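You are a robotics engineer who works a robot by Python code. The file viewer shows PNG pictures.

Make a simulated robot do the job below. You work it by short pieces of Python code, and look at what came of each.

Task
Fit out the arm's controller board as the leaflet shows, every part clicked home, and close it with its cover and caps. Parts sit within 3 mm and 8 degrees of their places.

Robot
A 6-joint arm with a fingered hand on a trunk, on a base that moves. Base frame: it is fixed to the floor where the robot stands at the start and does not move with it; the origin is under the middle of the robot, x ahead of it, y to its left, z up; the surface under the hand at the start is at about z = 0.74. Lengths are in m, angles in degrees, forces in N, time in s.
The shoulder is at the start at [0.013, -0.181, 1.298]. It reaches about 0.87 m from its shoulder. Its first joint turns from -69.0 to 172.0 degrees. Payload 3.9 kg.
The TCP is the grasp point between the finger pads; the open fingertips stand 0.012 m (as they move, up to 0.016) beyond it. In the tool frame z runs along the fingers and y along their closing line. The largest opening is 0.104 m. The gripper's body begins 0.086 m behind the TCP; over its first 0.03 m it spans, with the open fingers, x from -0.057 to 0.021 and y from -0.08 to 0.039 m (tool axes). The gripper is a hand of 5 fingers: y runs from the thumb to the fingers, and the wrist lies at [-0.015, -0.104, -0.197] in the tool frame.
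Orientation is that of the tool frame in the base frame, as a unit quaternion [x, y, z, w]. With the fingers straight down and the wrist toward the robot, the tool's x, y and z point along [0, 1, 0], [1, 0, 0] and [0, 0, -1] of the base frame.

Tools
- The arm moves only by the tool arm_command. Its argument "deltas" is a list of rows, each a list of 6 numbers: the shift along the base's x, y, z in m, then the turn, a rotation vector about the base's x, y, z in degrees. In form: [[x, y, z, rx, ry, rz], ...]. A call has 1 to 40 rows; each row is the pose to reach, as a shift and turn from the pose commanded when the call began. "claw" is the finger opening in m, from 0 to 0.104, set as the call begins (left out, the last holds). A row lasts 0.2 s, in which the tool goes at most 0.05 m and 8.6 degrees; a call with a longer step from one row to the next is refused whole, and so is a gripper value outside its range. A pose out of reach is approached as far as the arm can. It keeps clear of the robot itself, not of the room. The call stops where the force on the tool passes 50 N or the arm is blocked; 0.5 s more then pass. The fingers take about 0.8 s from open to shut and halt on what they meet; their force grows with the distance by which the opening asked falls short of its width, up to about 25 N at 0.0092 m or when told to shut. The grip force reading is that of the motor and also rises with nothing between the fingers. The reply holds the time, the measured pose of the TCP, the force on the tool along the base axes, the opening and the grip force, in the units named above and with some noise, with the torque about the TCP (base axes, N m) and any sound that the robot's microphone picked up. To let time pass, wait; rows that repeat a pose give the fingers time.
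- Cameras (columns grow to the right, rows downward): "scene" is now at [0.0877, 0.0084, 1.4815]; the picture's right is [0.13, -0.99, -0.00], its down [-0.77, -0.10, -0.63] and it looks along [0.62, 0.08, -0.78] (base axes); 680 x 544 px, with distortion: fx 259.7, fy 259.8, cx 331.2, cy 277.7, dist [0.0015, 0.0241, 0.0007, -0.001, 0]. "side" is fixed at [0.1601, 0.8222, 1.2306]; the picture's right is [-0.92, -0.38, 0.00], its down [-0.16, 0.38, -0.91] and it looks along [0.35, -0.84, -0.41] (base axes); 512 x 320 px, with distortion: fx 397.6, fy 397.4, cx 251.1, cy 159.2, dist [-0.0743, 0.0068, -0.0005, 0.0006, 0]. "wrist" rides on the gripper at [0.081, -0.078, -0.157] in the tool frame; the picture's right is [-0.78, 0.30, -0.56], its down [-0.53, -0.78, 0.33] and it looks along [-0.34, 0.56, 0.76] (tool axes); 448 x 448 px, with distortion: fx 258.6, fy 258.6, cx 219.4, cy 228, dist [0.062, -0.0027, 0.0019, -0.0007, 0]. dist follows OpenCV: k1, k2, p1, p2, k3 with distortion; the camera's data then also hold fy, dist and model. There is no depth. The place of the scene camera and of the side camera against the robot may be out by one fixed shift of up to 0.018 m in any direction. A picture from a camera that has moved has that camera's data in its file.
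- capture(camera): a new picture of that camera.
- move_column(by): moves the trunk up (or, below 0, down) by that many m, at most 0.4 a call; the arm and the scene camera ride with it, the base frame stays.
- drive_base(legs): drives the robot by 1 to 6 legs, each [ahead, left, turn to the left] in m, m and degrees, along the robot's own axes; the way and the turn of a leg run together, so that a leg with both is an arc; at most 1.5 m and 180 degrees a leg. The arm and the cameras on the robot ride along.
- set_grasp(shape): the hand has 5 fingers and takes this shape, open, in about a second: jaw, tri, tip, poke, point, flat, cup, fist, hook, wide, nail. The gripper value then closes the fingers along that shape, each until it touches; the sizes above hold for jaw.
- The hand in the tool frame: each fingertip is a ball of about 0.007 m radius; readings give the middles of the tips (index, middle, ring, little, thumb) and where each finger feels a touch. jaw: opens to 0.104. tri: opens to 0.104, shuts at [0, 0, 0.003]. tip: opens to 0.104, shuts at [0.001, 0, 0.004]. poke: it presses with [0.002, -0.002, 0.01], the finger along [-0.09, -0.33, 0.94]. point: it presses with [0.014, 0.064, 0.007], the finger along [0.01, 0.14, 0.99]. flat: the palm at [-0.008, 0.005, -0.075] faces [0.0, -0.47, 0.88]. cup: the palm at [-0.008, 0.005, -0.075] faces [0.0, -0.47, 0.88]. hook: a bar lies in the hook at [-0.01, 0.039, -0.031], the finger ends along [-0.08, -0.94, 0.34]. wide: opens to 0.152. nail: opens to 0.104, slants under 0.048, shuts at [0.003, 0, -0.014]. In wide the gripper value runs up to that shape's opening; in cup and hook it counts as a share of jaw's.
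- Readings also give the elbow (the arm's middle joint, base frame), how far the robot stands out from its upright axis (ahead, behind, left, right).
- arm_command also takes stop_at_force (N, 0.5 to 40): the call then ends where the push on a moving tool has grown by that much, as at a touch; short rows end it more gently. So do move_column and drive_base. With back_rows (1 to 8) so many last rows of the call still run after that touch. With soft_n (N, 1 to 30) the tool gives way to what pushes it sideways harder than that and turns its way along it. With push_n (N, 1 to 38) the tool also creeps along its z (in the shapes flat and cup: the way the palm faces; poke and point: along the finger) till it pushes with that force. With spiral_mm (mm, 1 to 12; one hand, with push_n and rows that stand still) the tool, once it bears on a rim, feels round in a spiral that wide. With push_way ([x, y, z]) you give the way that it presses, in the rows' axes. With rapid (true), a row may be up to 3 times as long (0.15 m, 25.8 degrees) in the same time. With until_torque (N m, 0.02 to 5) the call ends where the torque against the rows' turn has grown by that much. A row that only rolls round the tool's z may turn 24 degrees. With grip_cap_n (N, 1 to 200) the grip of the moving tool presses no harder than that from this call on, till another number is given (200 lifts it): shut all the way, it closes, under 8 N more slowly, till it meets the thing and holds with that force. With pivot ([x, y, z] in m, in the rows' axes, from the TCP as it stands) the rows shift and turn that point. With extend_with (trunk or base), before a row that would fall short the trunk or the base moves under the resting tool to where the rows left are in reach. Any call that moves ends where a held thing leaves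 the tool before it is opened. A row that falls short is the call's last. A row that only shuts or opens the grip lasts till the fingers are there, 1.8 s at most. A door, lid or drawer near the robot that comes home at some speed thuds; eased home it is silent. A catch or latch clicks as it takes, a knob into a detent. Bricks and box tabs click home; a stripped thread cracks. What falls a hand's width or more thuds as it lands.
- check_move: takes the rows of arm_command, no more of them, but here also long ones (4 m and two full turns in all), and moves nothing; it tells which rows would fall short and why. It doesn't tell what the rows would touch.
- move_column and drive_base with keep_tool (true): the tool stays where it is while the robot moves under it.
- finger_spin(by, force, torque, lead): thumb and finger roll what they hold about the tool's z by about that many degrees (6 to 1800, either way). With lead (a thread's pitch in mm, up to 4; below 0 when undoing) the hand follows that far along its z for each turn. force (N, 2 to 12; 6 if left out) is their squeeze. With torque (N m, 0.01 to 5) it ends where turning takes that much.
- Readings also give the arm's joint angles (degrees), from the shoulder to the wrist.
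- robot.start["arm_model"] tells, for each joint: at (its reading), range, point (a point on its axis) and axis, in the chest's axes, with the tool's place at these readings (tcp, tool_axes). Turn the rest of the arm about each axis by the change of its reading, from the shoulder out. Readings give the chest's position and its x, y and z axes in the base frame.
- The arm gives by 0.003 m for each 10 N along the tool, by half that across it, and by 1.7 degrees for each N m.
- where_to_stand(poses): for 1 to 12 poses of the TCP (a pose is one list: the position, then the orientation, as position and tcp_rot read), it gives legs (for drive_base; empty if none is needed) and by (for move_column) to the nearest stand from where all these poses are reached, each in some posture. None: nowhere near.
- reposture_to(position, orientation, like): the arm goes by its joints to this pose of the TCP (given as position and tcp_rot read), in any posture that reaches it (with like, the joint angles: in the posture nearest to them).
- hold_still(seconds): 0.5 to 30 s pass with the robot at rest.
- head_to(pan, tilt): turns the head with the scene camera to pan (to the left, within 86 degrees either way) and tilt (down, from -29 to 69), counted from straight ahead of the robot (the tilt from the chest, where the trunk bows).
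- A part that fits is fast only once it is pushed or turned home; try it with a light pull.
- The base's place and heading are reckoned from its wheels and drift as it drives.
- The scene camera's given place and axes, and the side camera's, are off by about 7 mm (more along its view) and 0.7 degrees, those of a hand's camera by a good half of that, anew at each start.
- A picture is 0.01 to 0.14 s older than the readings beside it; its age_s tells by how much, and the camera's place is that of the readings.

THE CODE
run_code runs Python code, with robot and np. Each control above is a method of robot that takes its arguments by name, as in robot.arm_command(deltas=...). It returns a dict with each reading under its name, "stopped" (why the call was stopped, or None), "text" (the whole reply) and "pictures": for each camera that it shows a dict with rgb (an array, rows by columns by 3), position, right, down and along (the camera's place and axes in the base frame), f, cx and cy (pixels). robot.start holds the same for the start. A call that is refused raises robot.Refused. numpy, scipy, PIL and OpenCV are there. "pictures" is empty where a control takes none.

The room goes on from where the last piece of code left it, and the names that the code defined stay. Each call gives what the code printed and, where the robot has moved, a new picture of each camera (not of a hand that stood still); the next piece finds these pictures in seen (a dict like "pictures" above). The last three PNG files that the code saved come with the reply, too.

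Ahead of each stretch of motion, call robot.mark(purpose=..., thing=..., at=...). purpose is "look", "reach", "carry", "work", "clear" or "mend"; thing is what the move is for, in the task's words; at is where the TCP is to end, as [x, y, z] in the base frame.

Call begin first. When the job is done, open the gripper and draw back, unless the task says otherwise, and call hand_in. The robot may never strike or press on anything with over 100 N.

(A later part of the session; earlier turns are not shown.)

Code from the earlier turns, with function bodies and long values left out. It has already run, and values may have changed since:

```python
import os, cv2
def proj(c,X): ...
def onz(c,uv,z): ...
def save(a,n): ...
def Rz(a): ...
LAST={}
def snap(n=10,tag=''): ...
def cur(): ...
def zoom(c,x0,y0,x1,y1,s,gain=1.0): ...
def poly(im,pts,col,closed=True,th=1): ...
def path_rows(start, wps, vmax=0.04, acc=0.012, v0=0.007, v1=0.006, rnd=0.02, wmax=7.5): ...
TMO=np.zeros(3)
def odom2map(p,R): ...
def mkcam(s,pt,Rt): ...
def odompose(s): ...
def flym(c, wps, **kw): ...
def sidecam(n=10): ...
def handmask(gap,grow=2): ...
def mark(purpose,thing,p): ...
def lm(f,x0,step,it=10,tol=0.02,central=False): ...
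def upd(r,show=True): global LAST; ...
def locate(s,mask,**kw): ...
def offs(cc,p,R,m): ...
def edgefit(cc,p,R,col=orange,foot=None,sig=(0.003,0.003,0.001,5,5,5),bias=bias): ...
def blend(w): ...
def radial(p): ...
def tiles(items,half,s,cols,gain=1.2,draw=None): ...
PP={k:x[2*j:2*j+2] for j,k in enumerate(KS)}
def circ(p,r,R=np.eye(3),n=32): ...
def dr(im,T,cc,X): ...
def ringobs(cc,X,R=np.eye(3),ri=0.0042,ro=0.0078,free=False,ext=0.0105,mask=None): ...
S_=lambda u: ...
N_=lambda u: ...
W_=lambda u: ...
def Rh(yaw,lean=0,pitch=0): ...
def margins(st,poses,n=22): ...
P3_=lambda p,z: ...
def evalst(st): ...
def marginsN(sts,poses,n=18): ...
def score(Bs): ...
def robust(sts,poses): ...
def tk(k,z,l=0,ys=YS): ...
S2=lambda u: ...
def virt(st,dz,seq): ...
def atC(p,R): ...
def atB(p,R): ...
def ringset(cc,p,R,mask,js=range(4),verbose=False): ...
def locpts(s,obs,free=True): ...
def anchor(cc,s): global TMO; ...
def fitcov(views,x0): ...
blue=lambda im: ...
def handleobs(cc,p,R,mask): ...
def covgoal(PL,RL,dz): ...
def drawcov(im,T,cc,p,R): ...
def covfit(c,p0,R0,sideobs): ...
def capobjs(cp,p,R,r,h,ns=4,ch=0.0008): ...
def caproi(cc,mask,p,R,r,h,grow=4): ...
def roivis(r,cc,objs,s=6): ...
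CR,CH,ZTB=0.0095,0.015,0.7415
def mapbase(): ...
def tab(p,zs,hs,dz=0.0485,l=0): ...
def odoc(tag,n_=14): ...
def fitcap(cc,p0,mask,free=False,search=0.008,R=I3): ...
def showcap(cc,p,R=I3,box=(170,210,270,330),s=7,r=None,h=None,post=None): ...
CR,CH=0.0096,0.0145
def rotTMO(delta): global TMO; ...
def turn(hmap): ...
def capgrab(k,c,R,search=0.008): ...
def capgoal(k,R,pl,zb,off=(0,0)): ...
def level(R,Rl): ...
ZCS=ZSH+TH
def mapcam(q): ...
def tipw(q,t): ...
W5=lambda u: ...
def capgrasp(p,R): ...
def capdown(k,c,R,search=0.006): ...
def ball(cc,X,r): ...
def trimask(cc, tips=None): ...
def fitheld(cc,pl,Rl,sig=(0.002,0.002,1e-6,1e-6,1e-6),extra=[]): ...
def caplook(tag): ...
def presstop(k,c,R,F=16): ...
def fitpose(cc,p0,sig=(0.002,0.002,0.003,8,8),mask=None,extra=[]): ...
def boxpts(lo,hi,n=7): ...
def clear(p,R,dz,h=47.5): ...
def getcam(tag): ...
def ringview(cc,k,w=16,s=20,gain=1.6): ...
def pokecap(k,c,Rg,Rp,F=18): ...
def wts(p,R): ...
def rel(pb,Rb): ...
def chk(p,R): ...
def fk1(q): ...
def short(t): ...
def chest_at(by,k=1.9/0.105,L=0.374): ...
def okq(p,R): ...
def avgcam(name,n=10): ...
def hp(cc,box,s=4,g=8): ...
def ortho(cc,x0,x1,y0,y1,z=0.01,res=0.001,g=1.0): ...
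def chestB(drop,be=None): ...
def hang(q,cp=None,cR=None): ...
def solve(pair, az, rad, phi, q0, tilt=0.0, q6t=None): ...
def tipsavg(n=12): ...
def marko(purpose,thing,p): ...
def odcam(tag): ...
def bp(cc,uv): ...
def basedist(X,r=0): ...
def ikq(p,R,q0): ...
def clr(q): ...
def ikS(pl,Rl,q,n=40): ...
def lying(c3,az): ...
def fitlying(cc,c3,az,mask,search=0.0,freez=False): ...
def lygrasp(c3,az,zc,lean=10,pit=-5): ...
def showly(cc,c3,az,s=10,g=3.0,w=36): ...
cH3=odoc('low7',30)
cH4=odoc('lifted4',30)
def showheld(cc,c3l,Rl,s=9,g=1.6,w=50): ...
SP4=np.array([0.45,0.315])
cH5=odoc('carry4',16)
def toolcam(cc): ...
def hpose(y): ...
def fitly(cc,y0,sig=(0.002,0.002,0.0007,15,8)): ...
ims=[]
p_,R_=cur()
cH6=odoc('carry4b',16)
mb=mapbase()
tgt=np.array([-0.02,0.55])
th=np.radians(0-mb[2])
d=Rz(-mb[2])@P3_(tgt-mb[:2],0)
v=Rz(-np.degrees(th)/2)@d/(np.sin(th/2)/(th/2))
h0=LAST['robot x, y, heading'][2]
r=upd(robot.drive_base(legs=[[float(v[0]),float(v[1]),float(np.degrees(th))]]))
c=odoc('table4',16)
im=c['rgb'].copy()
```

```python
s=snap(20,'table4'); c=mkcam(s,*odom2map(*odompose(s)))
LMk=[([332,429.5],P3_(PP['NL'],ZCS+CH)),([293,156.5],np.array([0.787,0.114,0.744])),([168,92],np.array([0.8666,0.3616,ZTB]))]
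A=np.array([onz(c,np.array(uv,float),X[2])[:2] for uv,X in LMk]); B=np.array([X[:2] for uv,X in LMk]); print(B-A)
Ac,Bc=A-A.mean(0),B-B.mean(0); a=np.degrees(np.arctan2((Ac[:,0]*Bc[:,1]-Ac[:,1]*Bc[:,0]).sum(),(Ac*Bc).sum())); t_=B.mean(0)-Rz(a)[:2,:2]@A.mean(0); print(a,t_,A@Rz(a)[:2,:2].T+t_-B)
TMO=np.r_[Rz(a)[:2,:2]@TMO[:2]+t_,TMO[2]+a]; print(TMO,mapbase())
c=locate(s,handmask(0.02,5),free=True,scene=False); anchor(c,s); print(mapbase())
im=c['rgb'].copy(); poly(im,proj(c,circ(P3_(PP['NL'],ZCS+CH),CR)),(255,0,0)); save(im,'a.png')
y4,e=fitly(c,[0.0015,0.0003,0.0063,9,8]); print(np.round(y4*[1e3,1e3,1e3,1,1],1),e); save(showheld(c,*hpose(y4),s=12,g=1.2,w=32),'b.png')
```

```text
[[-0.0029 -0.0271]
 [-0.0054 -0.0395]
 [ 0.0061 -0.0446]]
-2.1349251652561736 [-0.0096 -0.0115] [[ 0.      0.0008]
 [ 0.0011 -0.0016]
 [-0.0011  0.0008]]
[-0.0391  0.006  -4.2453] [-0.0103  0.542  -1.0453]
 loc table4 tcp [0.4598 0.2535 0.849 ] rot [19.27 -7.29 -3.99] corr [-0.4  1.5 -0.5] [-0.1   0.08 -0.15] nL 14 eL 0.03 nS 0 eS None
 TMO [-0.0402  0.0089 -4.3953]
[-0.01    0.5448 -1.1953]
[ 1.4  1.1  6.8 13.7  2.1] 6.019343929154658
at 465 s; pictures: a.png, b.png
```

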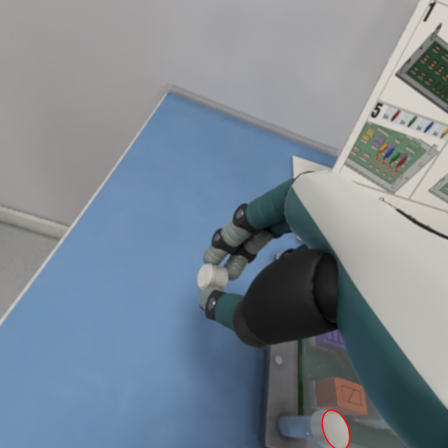

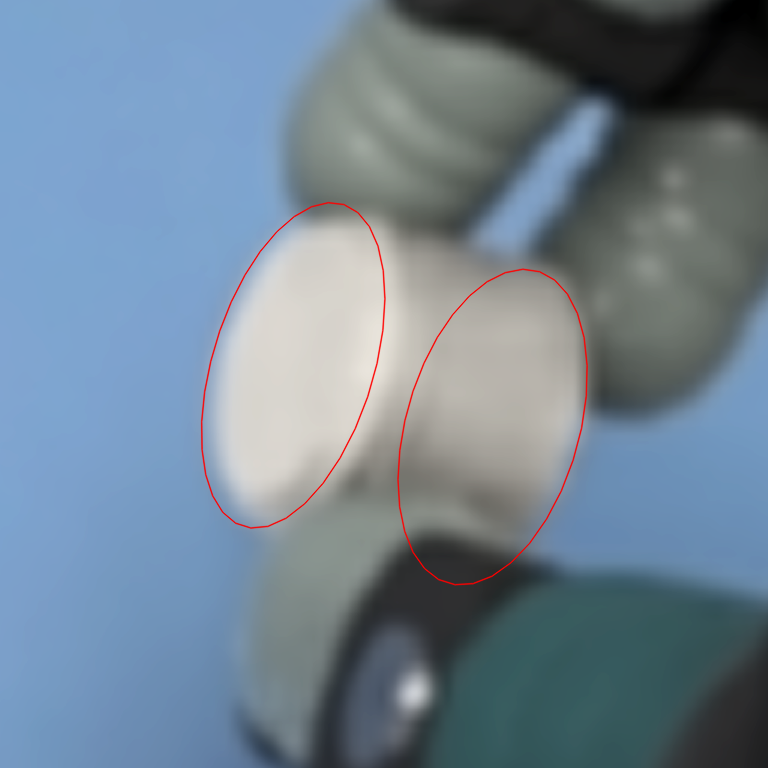

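```python
y4=np.array([0.0014,0.0008,0.0066,12,5.]); c3l,Rl4=hpose(y4); tips=np.array(LAST['fingertips']); mb=mapbase()
rim=circ(c3l+Rl4[:,2]*CH/2,CR,Rl4,48)
for lean in (-48,-52,-56,-60):
    for pit in (0,8,16,24):
        R=Rh(-8,lean,pit); tilt=np.degrees(np.arcsin(-(R@Rl4[:,2])[2])); z0=(rim@R.T)[:,2].min()
        f=lambda v,r:round(((R@np.array(v))[2]-r-z0)*1000,1)
        m,q,bb,sv=margins((mb[0],mb[1],mb[2],0.0435),[(P3_(SP4,ZTB-z0),R)],35)
        print(lean,pit,'tilt',round(tilt),'mid',f(tips[1],0.007),'thumb open',f([0,-0.026,0.003],0.007),'PIP',f([-0.043,0.02,-0.05],0.008),'little tip',f(tips[3],0.007),'palm',f([-0.057,0.0,-0.086],0),f([-0.057,-0.06,-0.116],0),'wrist',f([-0.015,-0.104,-0.197],0.055),'m',m.round(),q.round().astype(int).tolist())
```

```text
-48 0 tilt 51 mid -0.2 thumb open 6.0 PIP 8.5 little tip 27.8 palm 30.2 50.3 wrist 80.7 m [34.] [[7, 19, 67, 78, -44, -16]]
-48 8 tilt 50 mid 0.7 thumb open 3.6 PIP 10.0 little tip 26.8 palm 29.6 43.9 wrist 69.7 m [25.] [[3, 18, 71, 81, -35, -19]]
-48 16 tilt 48 mid 1.6 thumb open 1.1 PIP 10.8 little tip 24.8 palm 27.8 36.1 wrist 56.3 m [17.] [[-1, 17, 74, 88, -27, -26]]
-48 24 tilt 46 mid 2.4 thumb open -1.3 PIP 10.7 little tip 21.8 palm 24.9 26.9 wrist 40.6 m [10.] [[-3, 17, 73, 106, -20, -43]]
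-52 0 tilt 55 mid -1.1 thumb open 5.5 PIP 3.3 little tip 21.8 palm 22.4 40.9 wrist 68.9 m [36.] [[9, 20, 62, 86, -46, -22]]
-52 8 tilt 53 mid -0.2 thumb open 3.3 PIP 4.7 little tip 20.9 palm 21.9 35.1 wrist 58.8 m [27.] [[4, 19, 67, 91, -37, -25]]
-52 16 tilt 52 mid 0.7 thumb open 1.1 PIP 5.4 little tip 19.1 palm 20.3 27.9 wrist 46.4 m [19.] [[1, 18, 69, 99, -29, -33]]
-52 24 tilt 50 mid 1.4 thumb open -1.1 PIP 5.4 little tip 16.4 palm 17.6 19.4 wrist 32.1 m [13.] [[-1, 18, 68, 118, -23, -51]]
-56 0 tilt 59 mid -2.0 thumb open 5.0 PIP -2.0 little tip 15.8 palm 14.5 31.3 wrist 56.4 m [39.] [[12, 20, 56, 94, -49, -28]]
-56 8 tilt 57 mid -1.1 thumb open 3.0 PIP -0.7 little tip 15.0 palm 14.1 26.0 wrist 47.3 m [30.] [[6, 20, 61, 100, -40, -31]]
-56 16 tilt 55 mid -0.3 thumb open 1.1 PIP -0.0 little tip 13.4 palm 12.7 19.5 wrist 36.1 m [22.] [[3, 19, 64, 109, -32, -39]]
-56 24 tilt 54 mid 0.4 thumb open -0.9 PIP -0.0 little tip 11.0 palm 10.2 11.9 wrist 23.1 m [17.] [[1, 19, 63, 126, -27, -56]]
-60 0 tilt 63 mid -2.9 thumb open 4.4 PIP -7.3 little tip 9.6 palm 6.6 21.6 wrist 43.5 m [35.] [[15, 21, 47, 101, -52, -34]]
-60 8 tilt 61 mid -2.1 thumb open 2.7 PIP -6.1 little tip 8.9 palm 6.2 16.9 wrist 35.3 m [33.] [[9, 21, 55, 108, -43, -37]]
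-60 16 tilt 59 mid -1.3 thumb open 1.0 PIP -5.4 little tip 7.5 palm 5.0 11.1 wrist 25.4 m [26.] [[5, 20, 58, 118, -36, -45]]
-60 24 tilt 57 mid -0.7 thumb open -0.7 PIP -5.4 little tip 5.4 palm 2.8 4.3 wrist 13.8 m [22.] [[3, 19, 58, 133, -32, -59]]
at 465 s; pictures: none, as the robot has not moved
```

```python
SP4=np.array([0.445,0.32]); RD=Rh(-17,-51,4); z0=(rim@RD.T)[:,2].min(); gD=P3_(SP4,ZTB-z0); print(gD,margins((mb[0],mb[1],mb[2],0.0435),[(gD,RD),(gD,Rh(-17))],35)[:3])
mark('carry','cap',gD)
r=flym(c,[(gD+[0,-0.003,0.03],RD),(gD+[0,0,0.012],RD)],pk=dict(v0=0.005,acc=0.006,v1=0.004,vmax=0.025,wmax=6)); print(r['joint angles'],r['fingertips'])
c=odoc('tip4 hover',16); print(c['pt']-gD)
y5,e=fitly(c,y4); print(np.round(y5*[1e3,1e3,1e3,1,1],1),e); save(showheld(c,*hpose(y5),s=12,g=1.2,w=32),'b.png')
sd=avgcam('side'); save(zoom(sd,150,130,350,290,6,1.2)[0],'a.png')
```

```text
[0.445  0.32   0.7561] (array([20.8608, -4.239 ]), array([[ -0.3128,  16.2185,  74.8464,  76.8883, -30.8608,  -9.6442],
       [  3.1722,  -5.501 ,  78.6274, -19.5492, -46.3608,  23.3936]]), array([115.4707,  -7.065 ]))
t 467.8 [0.4593, 0.3464, 0.7687] F [0.0, 0.2, -0.1] gap 0.0108 4.7 touch: [[0.0081, 0.0089, 0.0051], [-0.0027, 0.0109, 0.0035], -, -, [0.0016, -0.0089, 0.0048]]
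[-2.1, 15.7, 0.0, 79.2, 71.2, -31.1, -3.5] [[0.0084, 0.012, 0.0043], [-0.0086, 0.0105, 0.0028], [-0.0244, -0.0045, -0.064], [-0.0358, -0.0058, -0.0693], [-0.0006, -0.0145, 0.0034]]
[-0.001  -0.0003  0.0125]
[ 1.6  1.   6.7 14.3  1.9] 6.127250792258585
at 468 s; pictures: scene, wrist, side, b.png, a.png
```

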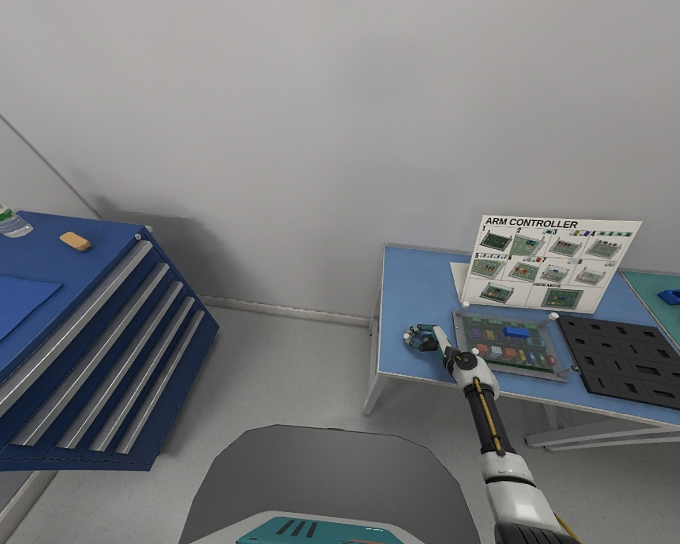

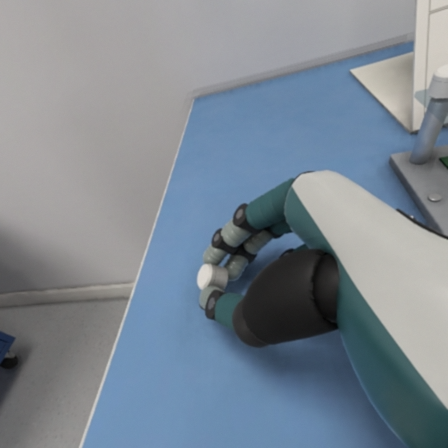

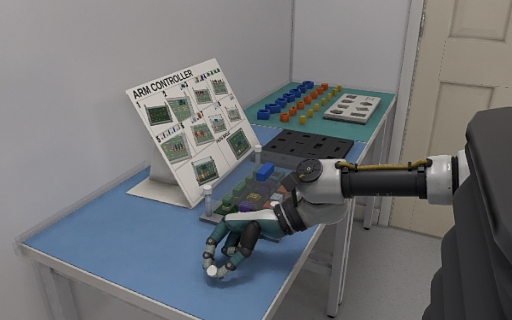

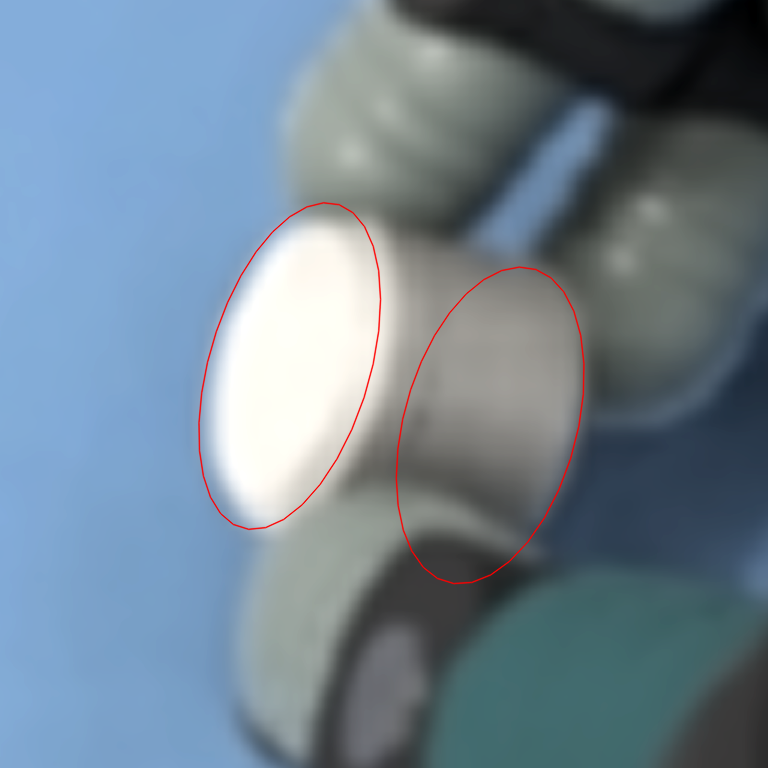

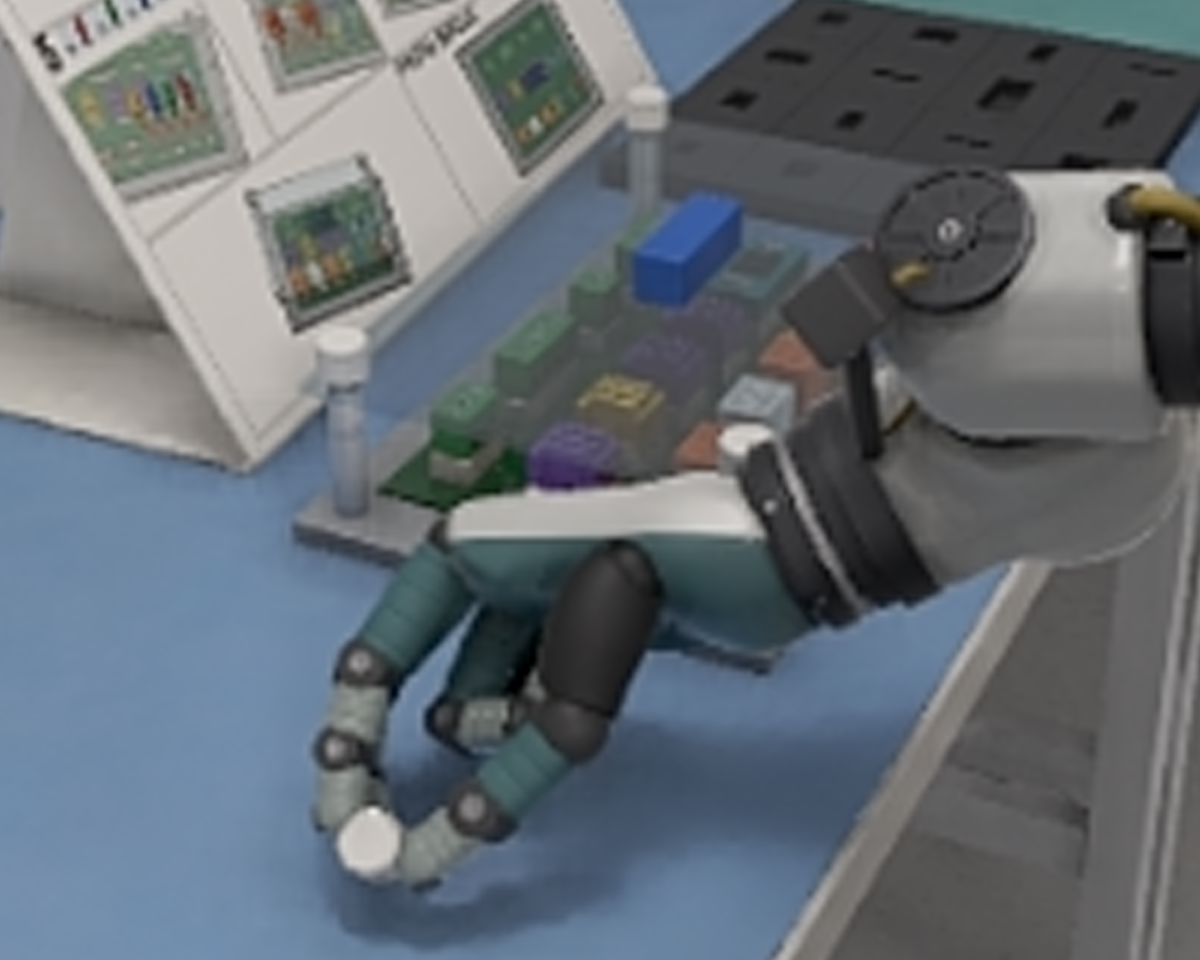

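```python
RD=Rh(-17,-54,4); c3l,Rl4=hpose(y5); rim=circ(c3l+Rl4[:,2]*CH/2,CR,Rl4,48); z0=(rim@RD.T)[:,2].min(); gD=P3_(SP4,ZTB-z0); print(gD,np.degrees(np.arcsin(-(RD@Rl4[:,2])[2])))
mark('carry','cap',gD)
r=flym(c,[(gD+[0,0,0.006],RD),(gD-[0,0,0.0015],RD)],pk=dict(v0=0.002,acc=0.001,v1=0.0012,vmax=0.002,wmax=1.2,rnd=0.002),stop_at_force=2.5); print(r['joint angles'],r['fingertips'])
c=odoc('tip4 down',16); print((c['pt']-gD)*1000)
y6,e=fitly(c,y5); print(np.round(y6*[1e3,1e3,1e3,1,1],1),e,'tilt',np.degrees(np.arcsin(-(c['Rt']@hpose(y6)[1][:,2])[2]))); save(showheld(c,*hpose(y6),s=10,g=1.2,w=40),'b.png')
sd=avgcam('side'); save(zoom(sd,190,220,290,300,10,1.2)[0],'a.png')
```

```text
[0.445  0.32   0.7557] 52.45661816285382
t 470.1 [0.4623, 0.35, 0.757] F [0.8, 0.2, 1.6] gap 0.0108 6.1 touch: [[0.008, 0.0088, 0.0044], [-0.0138, 0.0078, 0.0099], -, -, [0.0012, -0.0087, 0.0053]] stopped in row 8: the force on the tool changed by as much as was asked; the commanded pose now lies on the row's line, as far along as the tool got
[0.3, 16.5, 0.0, 72.9, 83.0, -31.3, -13.3] [[0.0084, 0.012, 0.0043], [-0.0095, 0.0105, 0.0023], [-0.0244, -0.0045, -0.064], [-0.0358, -0.0058, -0.0693], [-0.0006, -0.0145, 0.0034]]
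[2.7577 1.3101 0.8478]
[ 1.6  1.3  7.  15.   2.4] 5.826622150381104 tilt 52.561882918536135
at 470 s; pictures: scene, wrist, side, b.png, a.png
```

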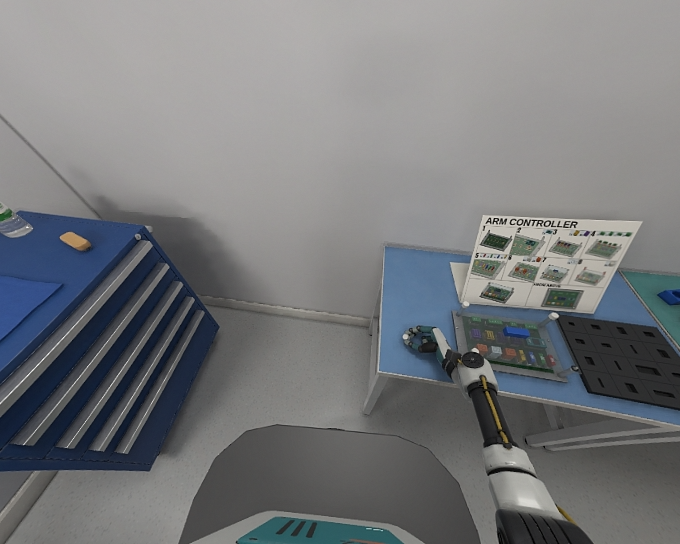

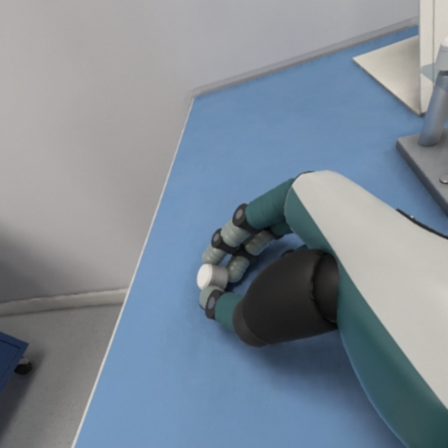

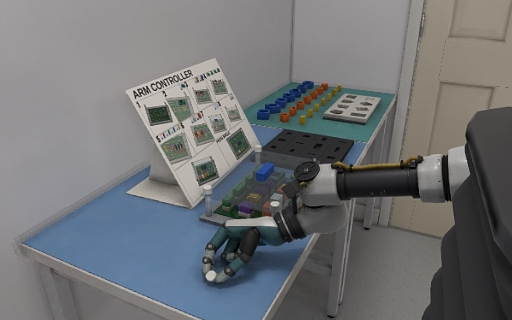

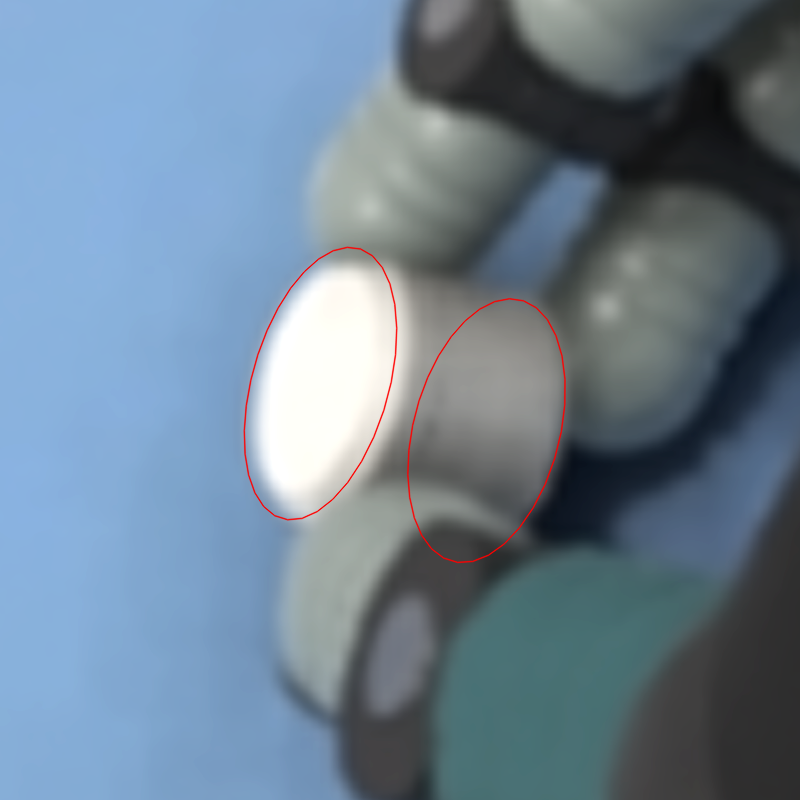

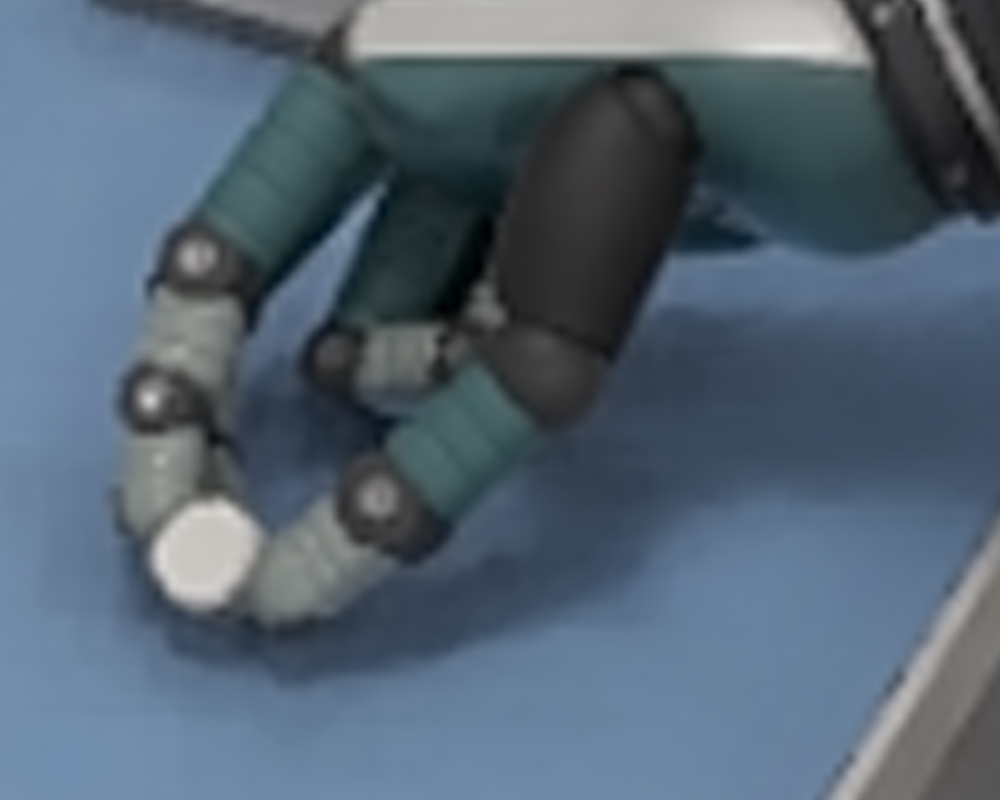

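```python
mark('clear','cap',c['pt'])
r=upd(robot.arm_command(deltas=[[0.]*6]*3,claw=0.036)); print(r['fingertips'])
c=odoc('tip4 open',16); save(zoom(c,160,220,290,340,7,1.1)[0],'b.png')
sd=avgcam('side'); save(zoom(sd,180,220,280,300,10,1.2)[0],'a.png')
```

```text
t 472.0 [0.4622, 0.3473, 0.7568] F [0.6, -0.5, 2.8] gap 0.0356 0.1 mean force: [-0.65, 0.15, 2.47] touch: [-, -, -, [-0.0472, 0.0135, -0.0414], -]
[[0.009, 0.0254, 0.0046], [-0.0084, 0.0258, 0.0042], [-0.0251, -0.0075, -0.0564], [-0.0357, -0.0077, -0.0583], [-0.0004, -0.0259, 0.0024]]
at 472 s; pictures: scene, wrist, side, b.png, a.png
```

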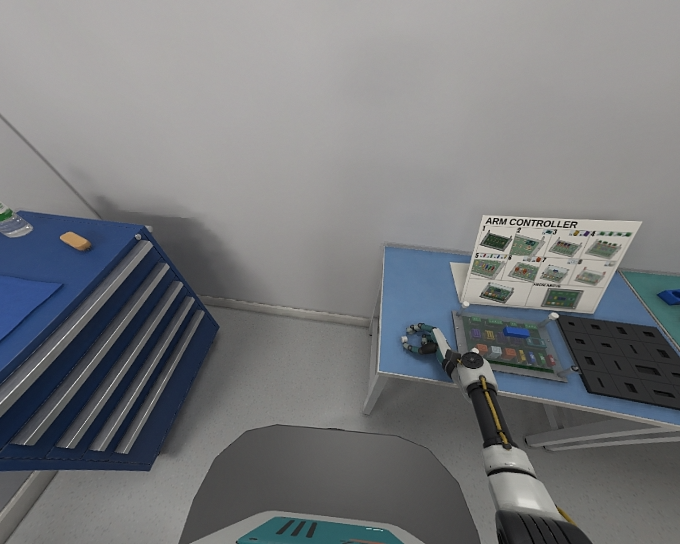

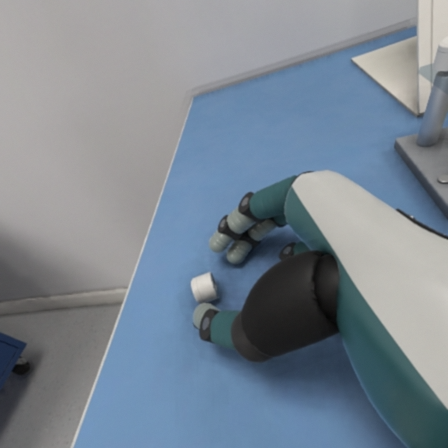

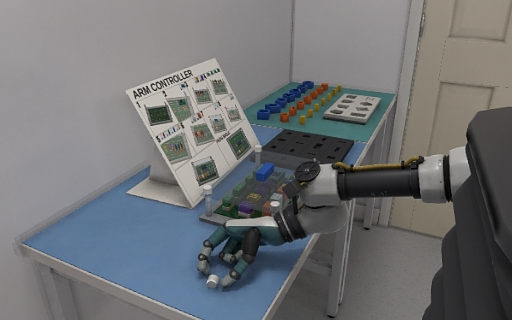

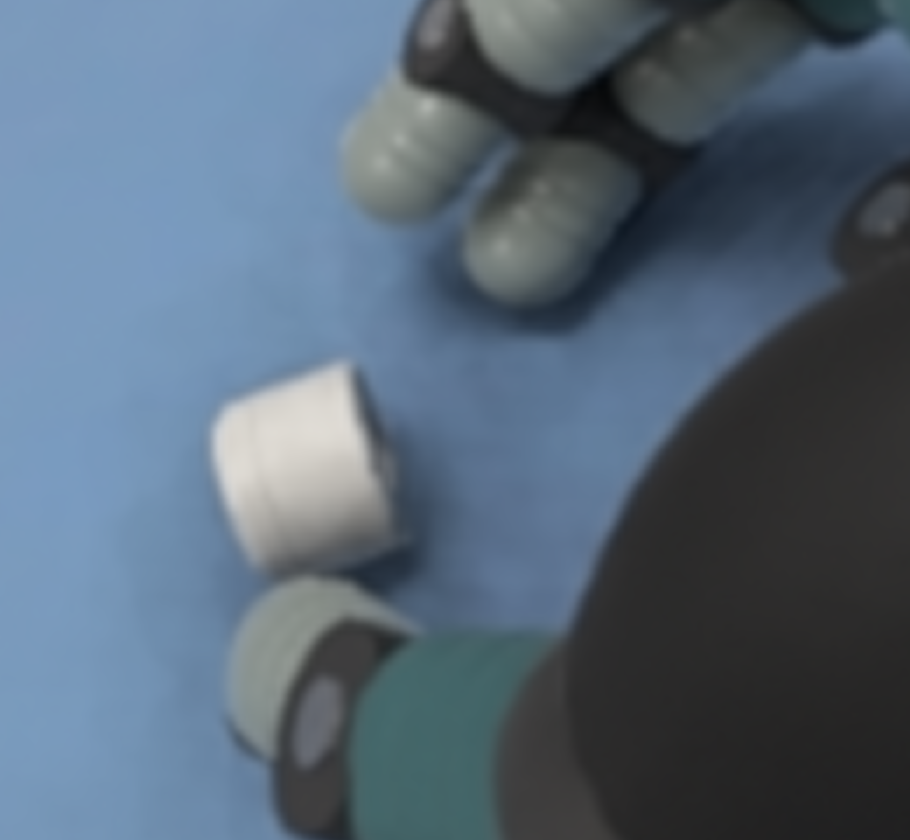

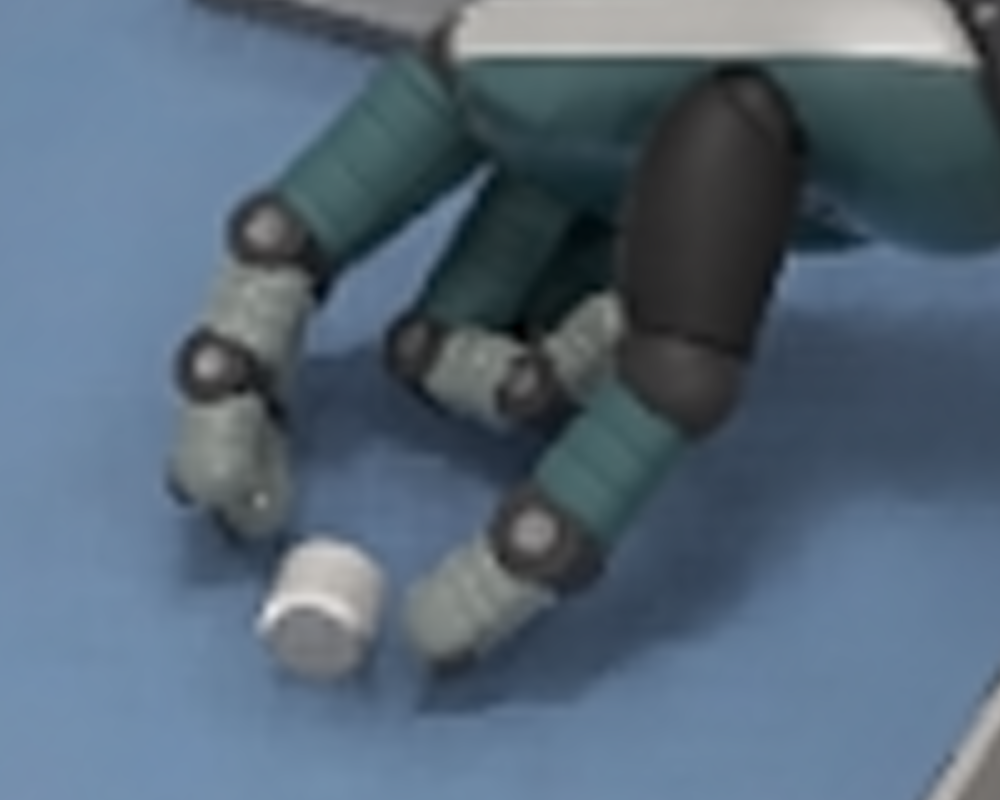

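```python
c=odoc('tip4 open2',24); c3=onz(c,np.array([204.,287.]),ZTB+CR); print(c3)
best=[]
for az0 in (-150,-130,-110,-90,-70):
    try:
        x_,a_,e,v=fitlying(c,c3,az0,handmask(0.036)); best.append((e,a_,x_)); print(az0,np.round(x_,4),round(a_,1),round(e,2))
    except Exception as ex: print(az0,ex)
e,AZ,CF=min(best,key=lambda b:b[0]); sc=sidecam(); sd=avgcam('side'); sc['rgb']=sd['rgb']; sc['f32']=sd['f32']
save(np.hstack([showly(c,CF,AZ,s=10,g=1.2,w=32),showly(sc,CF,AZ,s=20,g=1.2,w=16)]),'a.png')
```

```text
[0.4459 0.3328 0.7511]
-150 [0.4429 0.3319 0.7511] -166.7 8.05
-130 [0.4429 0.3319 0.7511] -166.7 7.99
-110 [0.4462 0.3326 0.7511] -80.5 7.31
-90 [0.4462 0.3325 0.7511] -80.4 7.3
-70 [0.4448 0.3322 0.7511] -78.2 7.2
at 472 s; pictures: a.png
```

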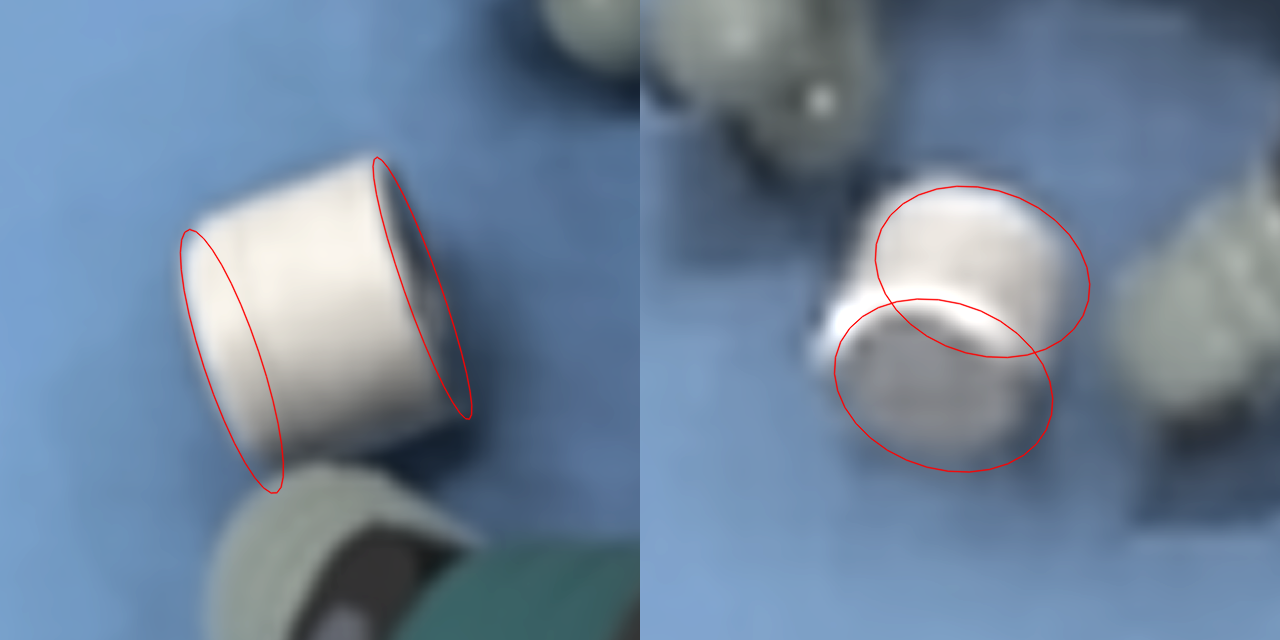

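```python
CF=np.array([0.4452,0.3323,ZTB+CR]); AZ=-79.5; mb=mapbase(); print(mb)
for st in [(mb[0],mb[1],h) for h in (-1,10,20,30)]+[(mb[0],mb[1]+0.1,-1),(mb[0],mb[1]+0.15,-1)]:
    ps=[(P3_(CF,0.756),Rh(10.5,35,5)),(P3_(CF,0.79),Rh(10.5,35,5)),(P3_(CF,0.756),Rh(10.5,25,5)),(P3_(CF,0.756),Rh(10.5,-35,0)),(P3_(CF,0.756),Rh(0,-35,0)),(P3_(CF,0.756),Rh(10,0,0))]
    m,q,bb,sv=margins((*st,0.0435),ps,35); mn=margins((*st,0.0435),[(P3_(PP['NR'],z),Rh(-65,0,pt)) for z,pt in ((0.818,0),(0.86,0),(0.82,10))],35)[0]
    print(np.round(st,2),m.round(),bb.round(),q[0].round(),'NR',mn.round())
def chkm(wps):
    Q=Rz(-TMO[2]); rows=path_rows((Q@c['pt'],Q@c['Rt']),[(Q@np.asarray(p,float),Q@R) for p,R in wps]); return robot.check_move(deltas=rows)['text'].split('\n')[0]
for ln in (15,25,35): print(ln,chkm([(c['pt']+[0,0,0.04],c['Rt']),(P3_(CF,0.79),Rh(10.5,ln,5)),(P3_(CF,0.756),Rh(10.5,ln,5))]))
```

```text
[-0.01    0.5448 -1.1953]
[-0.01  0.54 -1.  ] [-23. -31. -20.  38.  37.  13.] [-38. -52. -33. 123. 107.  22.] [ -1. -11.  69. -60. -27.  15.] NR [42. 49. 37.]
[-0.01  0.54 10.  ] [ 3. -2.  9. 37. 29. 33.] [  4.  -4.  15. 171. 159.  78.] [ -7.  -3.  76. -56. -33.  23.] NR [37. 36. 37.]
[-0.01  0.54 20.  ] [27. 25. 28. 25. 16. 32.] [ 44.  42.  61. 220. 205. 130.] [-13.   4.  81. -54. -38.  33.] NR [ 18. -50.  21.]
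[-0.01  0.54 30.  ] [33. 34. 31. 10.  1. 26.] [ 83.  87. 105. 264. 238. 178.] [-21.  10.  85. -51. -44.  44.] NR [ -5. -50.  -1.]
[-0.01  0.64 -1.  ] [15. 15. 21. 38. 41. 37.] [ 28.  24.  42. 188. 175. 104.] [ -1.   1.  72. -40. -25.   5.] NR [-50.  28.  17.]
[-0.01  0.69 -1.  ] [ 14.  21.  20. -50.  37.  37.] [ 63.  64.  79. 222. 205. 141.] [ -0.   7.  71. -31. -24.   1.] NR [-50. -50. -50.]
15 would fall short: row 10, 11, 12, 13, 14, 15 (row 10: the arm would meet the robot's body; short by 0.001 m and 4.0 degrees; the last pose is in reach with the trunk moved by -0.3 m; with extend_with the robot looks for a place from which the rows are in reach)
25 would fall short: row 10, 11, 12, 13, 14, 15, 16 (row 10: the arm would meet the robot's body; short by 0.001 m and 8.0 degrees; no clear posture reaches the last pose from here; it does with the base 0.0 m ahead and 0.1 to the left; it does with the tool turned by [-4.0, 13.0, -6.0] degrees about the base axes; with extend_with the robot looks for a place from which the rows are in reach)
35 would fall short: row 10, 11, 12, 13, 14, 15, 16, 17, 18 (row 10: the arm would meet the robot's body; short by 0.001 m and 7.0 degrees; the last pose is in reach with the trunk moved by -0.05 m; with extend_with the robot looks for a place from which the rows are in reach)
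at 472 s; pictures: scene, wrist, side
```

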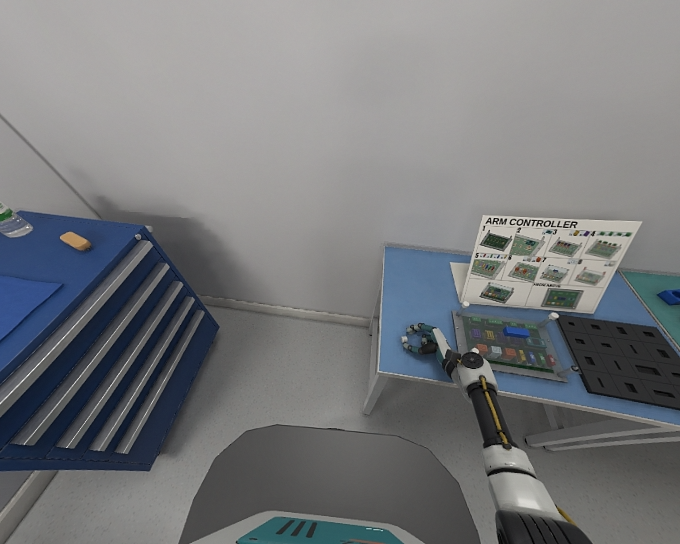

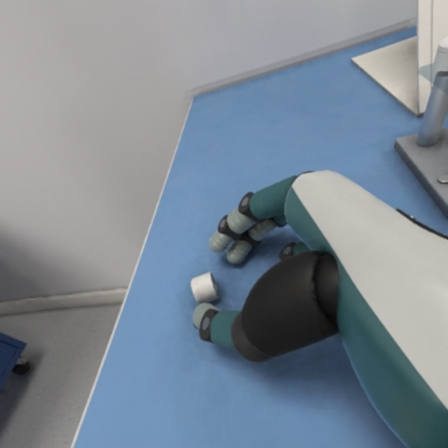

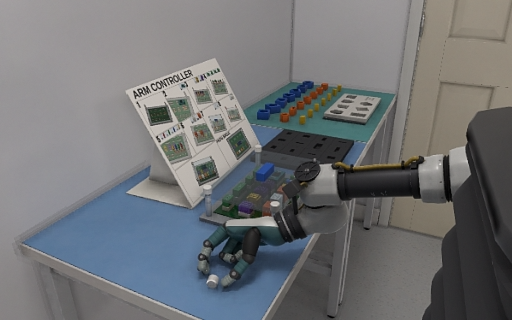

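```python
def lypick(c3,az,lean,pit,zc,ax=0.0):
    R=Rh(az+90,lean,pit); h=np.array([np.cos(np.radians(az)),np.sin(np.radians(az)),0]); return P3_(c3,zc)-ax*h-R@[0.0,0.0,0.0038],R
g,Rg=lypick(CF,AZ,33,4,ZTB+0.012); mark('mend','cap',g)
r=flym(c,[(c['pt']+[0,0,0.03],c['Rt']),(np.array([0.42,0.27,0.84]),Rh(-3,-15,4))],pk=dict(v0=0.004,acc=0.008,v1=0.006,vmax=0.03,wmax=7))
r=turn(17.)
c=odoc('tip4 turned',16); print(c['pt'],proj(c,CF[None]))
x_,a_,e,v=fitlying(c,CF,AZ,handmask(0.036)); print(x_,a_,e)
save(showly(c,x_,a_,s=12,g=1.2,w=32),'a.png')
```

```text
t 475.1 [0.4385, 0.2956, 0.8395] F [-0.4, 0.1, 0.0] gap 0.0349 0.2
t 476.8 [0.4891, 0.4456, 0.8394] F [0.4, -0.4, 0.1] gap 0.0349 0.0
 base (map) [-0.005  0.542 17.367]
[0.4836 0.4205 0.839 ] [[243.0697 415.7112]]
[0.4463 0.3352 0.7511] -78.36694045932705 5.238772
at 477 s; pictures: scene, wrist, side, a.png
```

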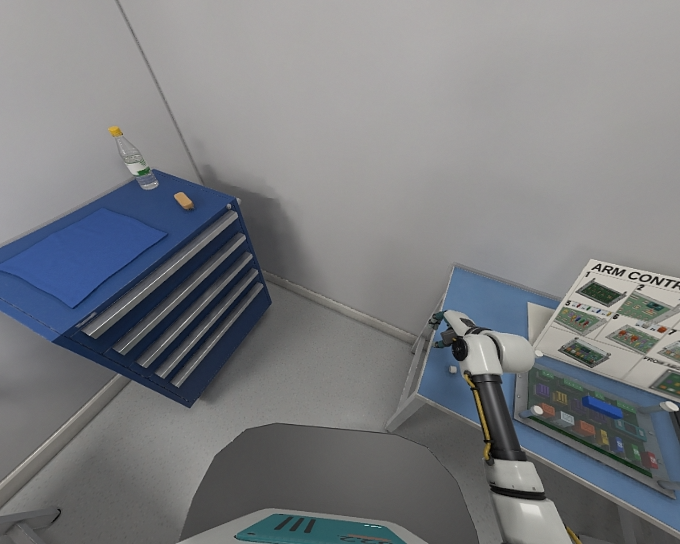

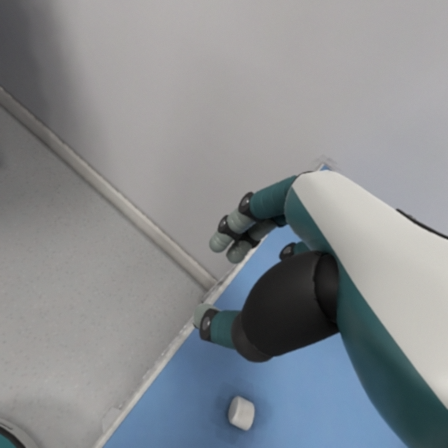

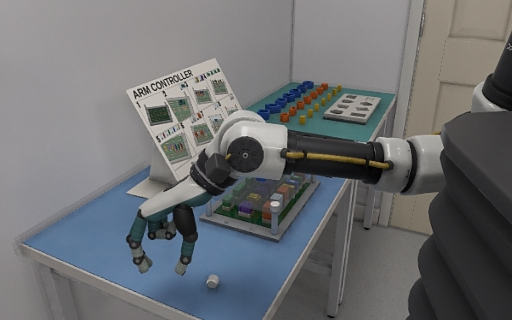

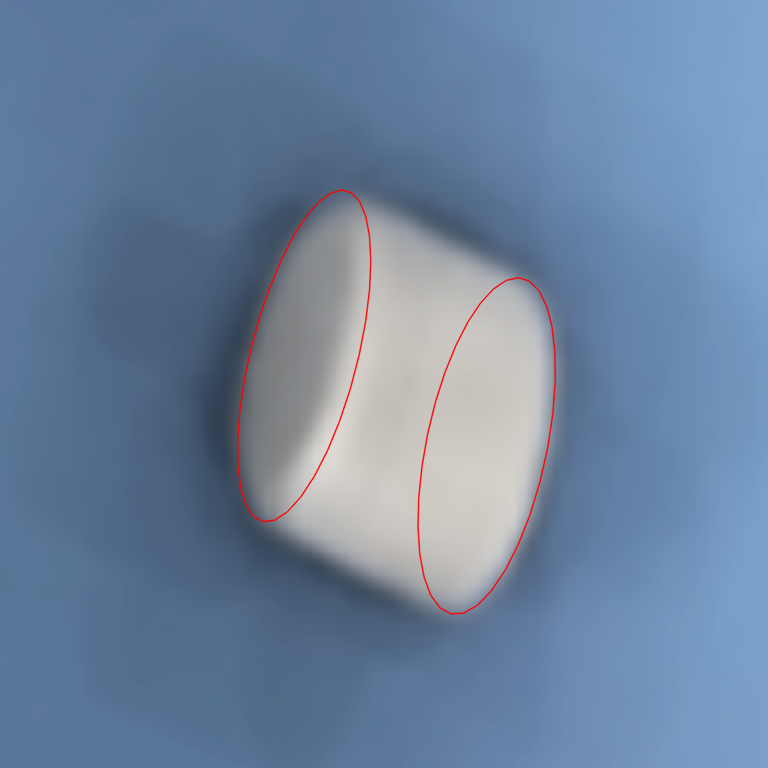

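```python
CF,AZ=x_,a_; g,Rg=lypick(CF,AZ,33,4,ZTB+0.0115,0.0005); mark('reach','cap',g)
r=flym(c,[(g+[0,0.004,0.04],Rg),(g+[0,0,0.024],Rg)],claw=0.032,pk=dict(v0=0.005,acc=0.008,v1=0.004,vmax=0.03,wmax=7)); print(r['joint angles'],r['fingertips'])
c=odoc('tip4 hover2',20); print((c['pt']-g)*1000)
x_,a_,e,v=fitlying(c,CF,AZ,handmask(0.032)); print(x_,a_,e)
save(showly(c,x_,a_,s=10,g=1.2,w=40),'a.png')
```

```text
CHECK: would fall short: row 9, 10, 11, 12 (row 9: the arm would meet the robot's body; short by 0.01 m and 5.0 degrees; another posture of the arm reaches the last pose; with extend_with the robot looks for a place from which the rows are in reach)
fingertips at the last pose, as now bent (base frame): [[0.48, 0.372, 0.773], [0.485, 0.358, 0.783], [0.444, 0.365, 0.84], [0.444, 0.358, 0.85], [0.433, 0.35, 0.776]]
Traceback (most recent call last):
  File "code288", line 2, in <module>
    r=flym(c,[(g+[0,0.004,0.04],Rg),(g+[0,0,0.024],Rg)],claw=0.032,pk=dict(v0=0.005,acc=0.008,v1=0.004,vmax=0.03,wmax=7)); print(r['joint angles'],r['fingertips'])
  File "code49", line 6, in flym
    Q=Rz(-TMO[2]); return fly([(Q@np.asarray(p,float),Q@R) for p,R in wps],start=(Q@c['pt'],Q@c['Rt']),**kw)
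                          ~~~^^^^^^^^^^^^^^^^^^^^^^^^^^^^^^^^^^^^^^^^^^^^^^^^^^^^^^^^^^^^^^^^^^^^^^^^^^^^^^^
  File "code70", line 7, in fly
    if not c.startswith('every'): print('CHECK:',c); raise RuntimeError('reach')
                                                     ^^^^^^^^^^^^^^^^^^^^^^^^^^^
RuntimeError: reach
at 477 s; pictures: scene, wrist, side
```

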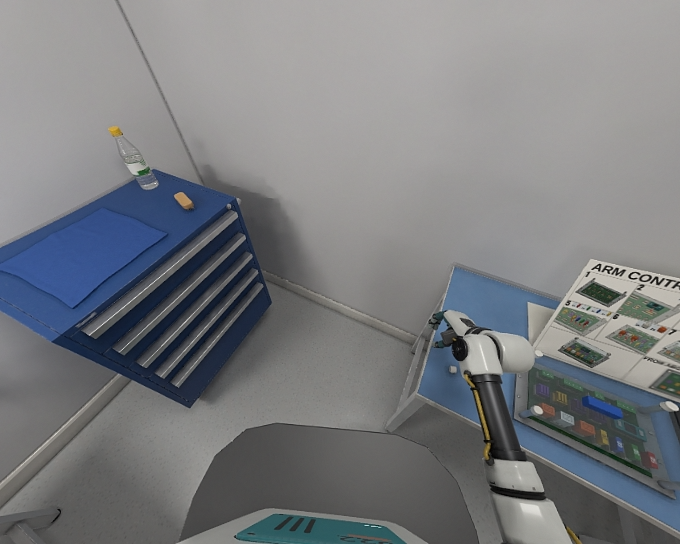

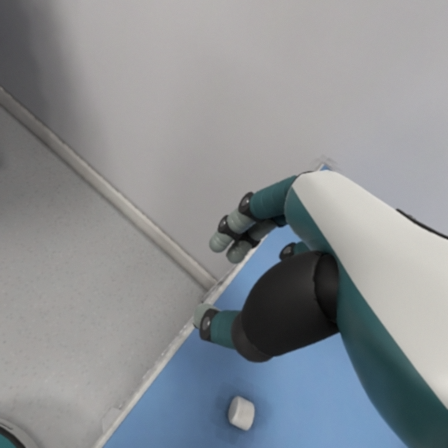

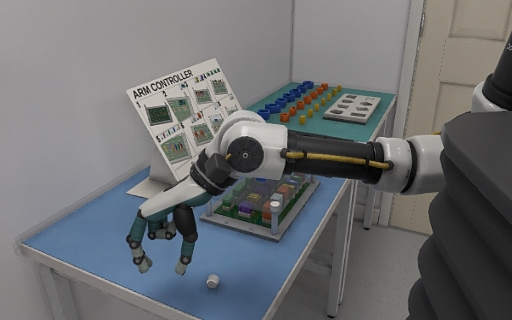

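```python
mb=mapbase(); bc=P3_(mb[:2],0)
def virt(wps,dh,sh=(0,0)):
    Q=Rz(-dh); return [(bc+Q@(np.asarray(p,float)-bc-P3_(sh,0)),Q@R) for p,R in wps]
for dh,sh in ((0,(0,0)),(6,(0,0)),(12,(0,0)),(0,(-0.05,0.0)),(0,(-0.04,0.04))):
    out=[]
    for ln,pt in ((33,4),(33,-3),(27,0),(22,0)):
        g_,R_=lypick(CF,AZ,ln,pt,ZTB+0.0105,0.0005); out.append(chkm(virt([(g_+[0,0,0.035],R_),(g_-[0,0,0.003],R_)],dh,sh))[:26])
    print(dh,sh,out)
```

```text
0 (0, 0) ['would fall short: row 8, 9', 'would fall short: row 8, 9', 'every row is in reach', 'every row is in reach']
6 (0, 0) ['every row is in reach', 'every row is in reach', 'every row is in reach', 'every row is in reach']
12 (0, 0) ['every row is in reach', 'every row is in reach', 'every row is in reach', 'every row is in reach']
0 (-0.05, 0.0) ['every row is in reach', 'every row is in reach', 'every row is in reach', 'every row is in reach']
0 (-0.04, 0.04) ['every row is in reach', 'every row is in reach', 'every row is in reach', 'every row is in reach']
at 477 s; pictures: scene, wrist, side
```

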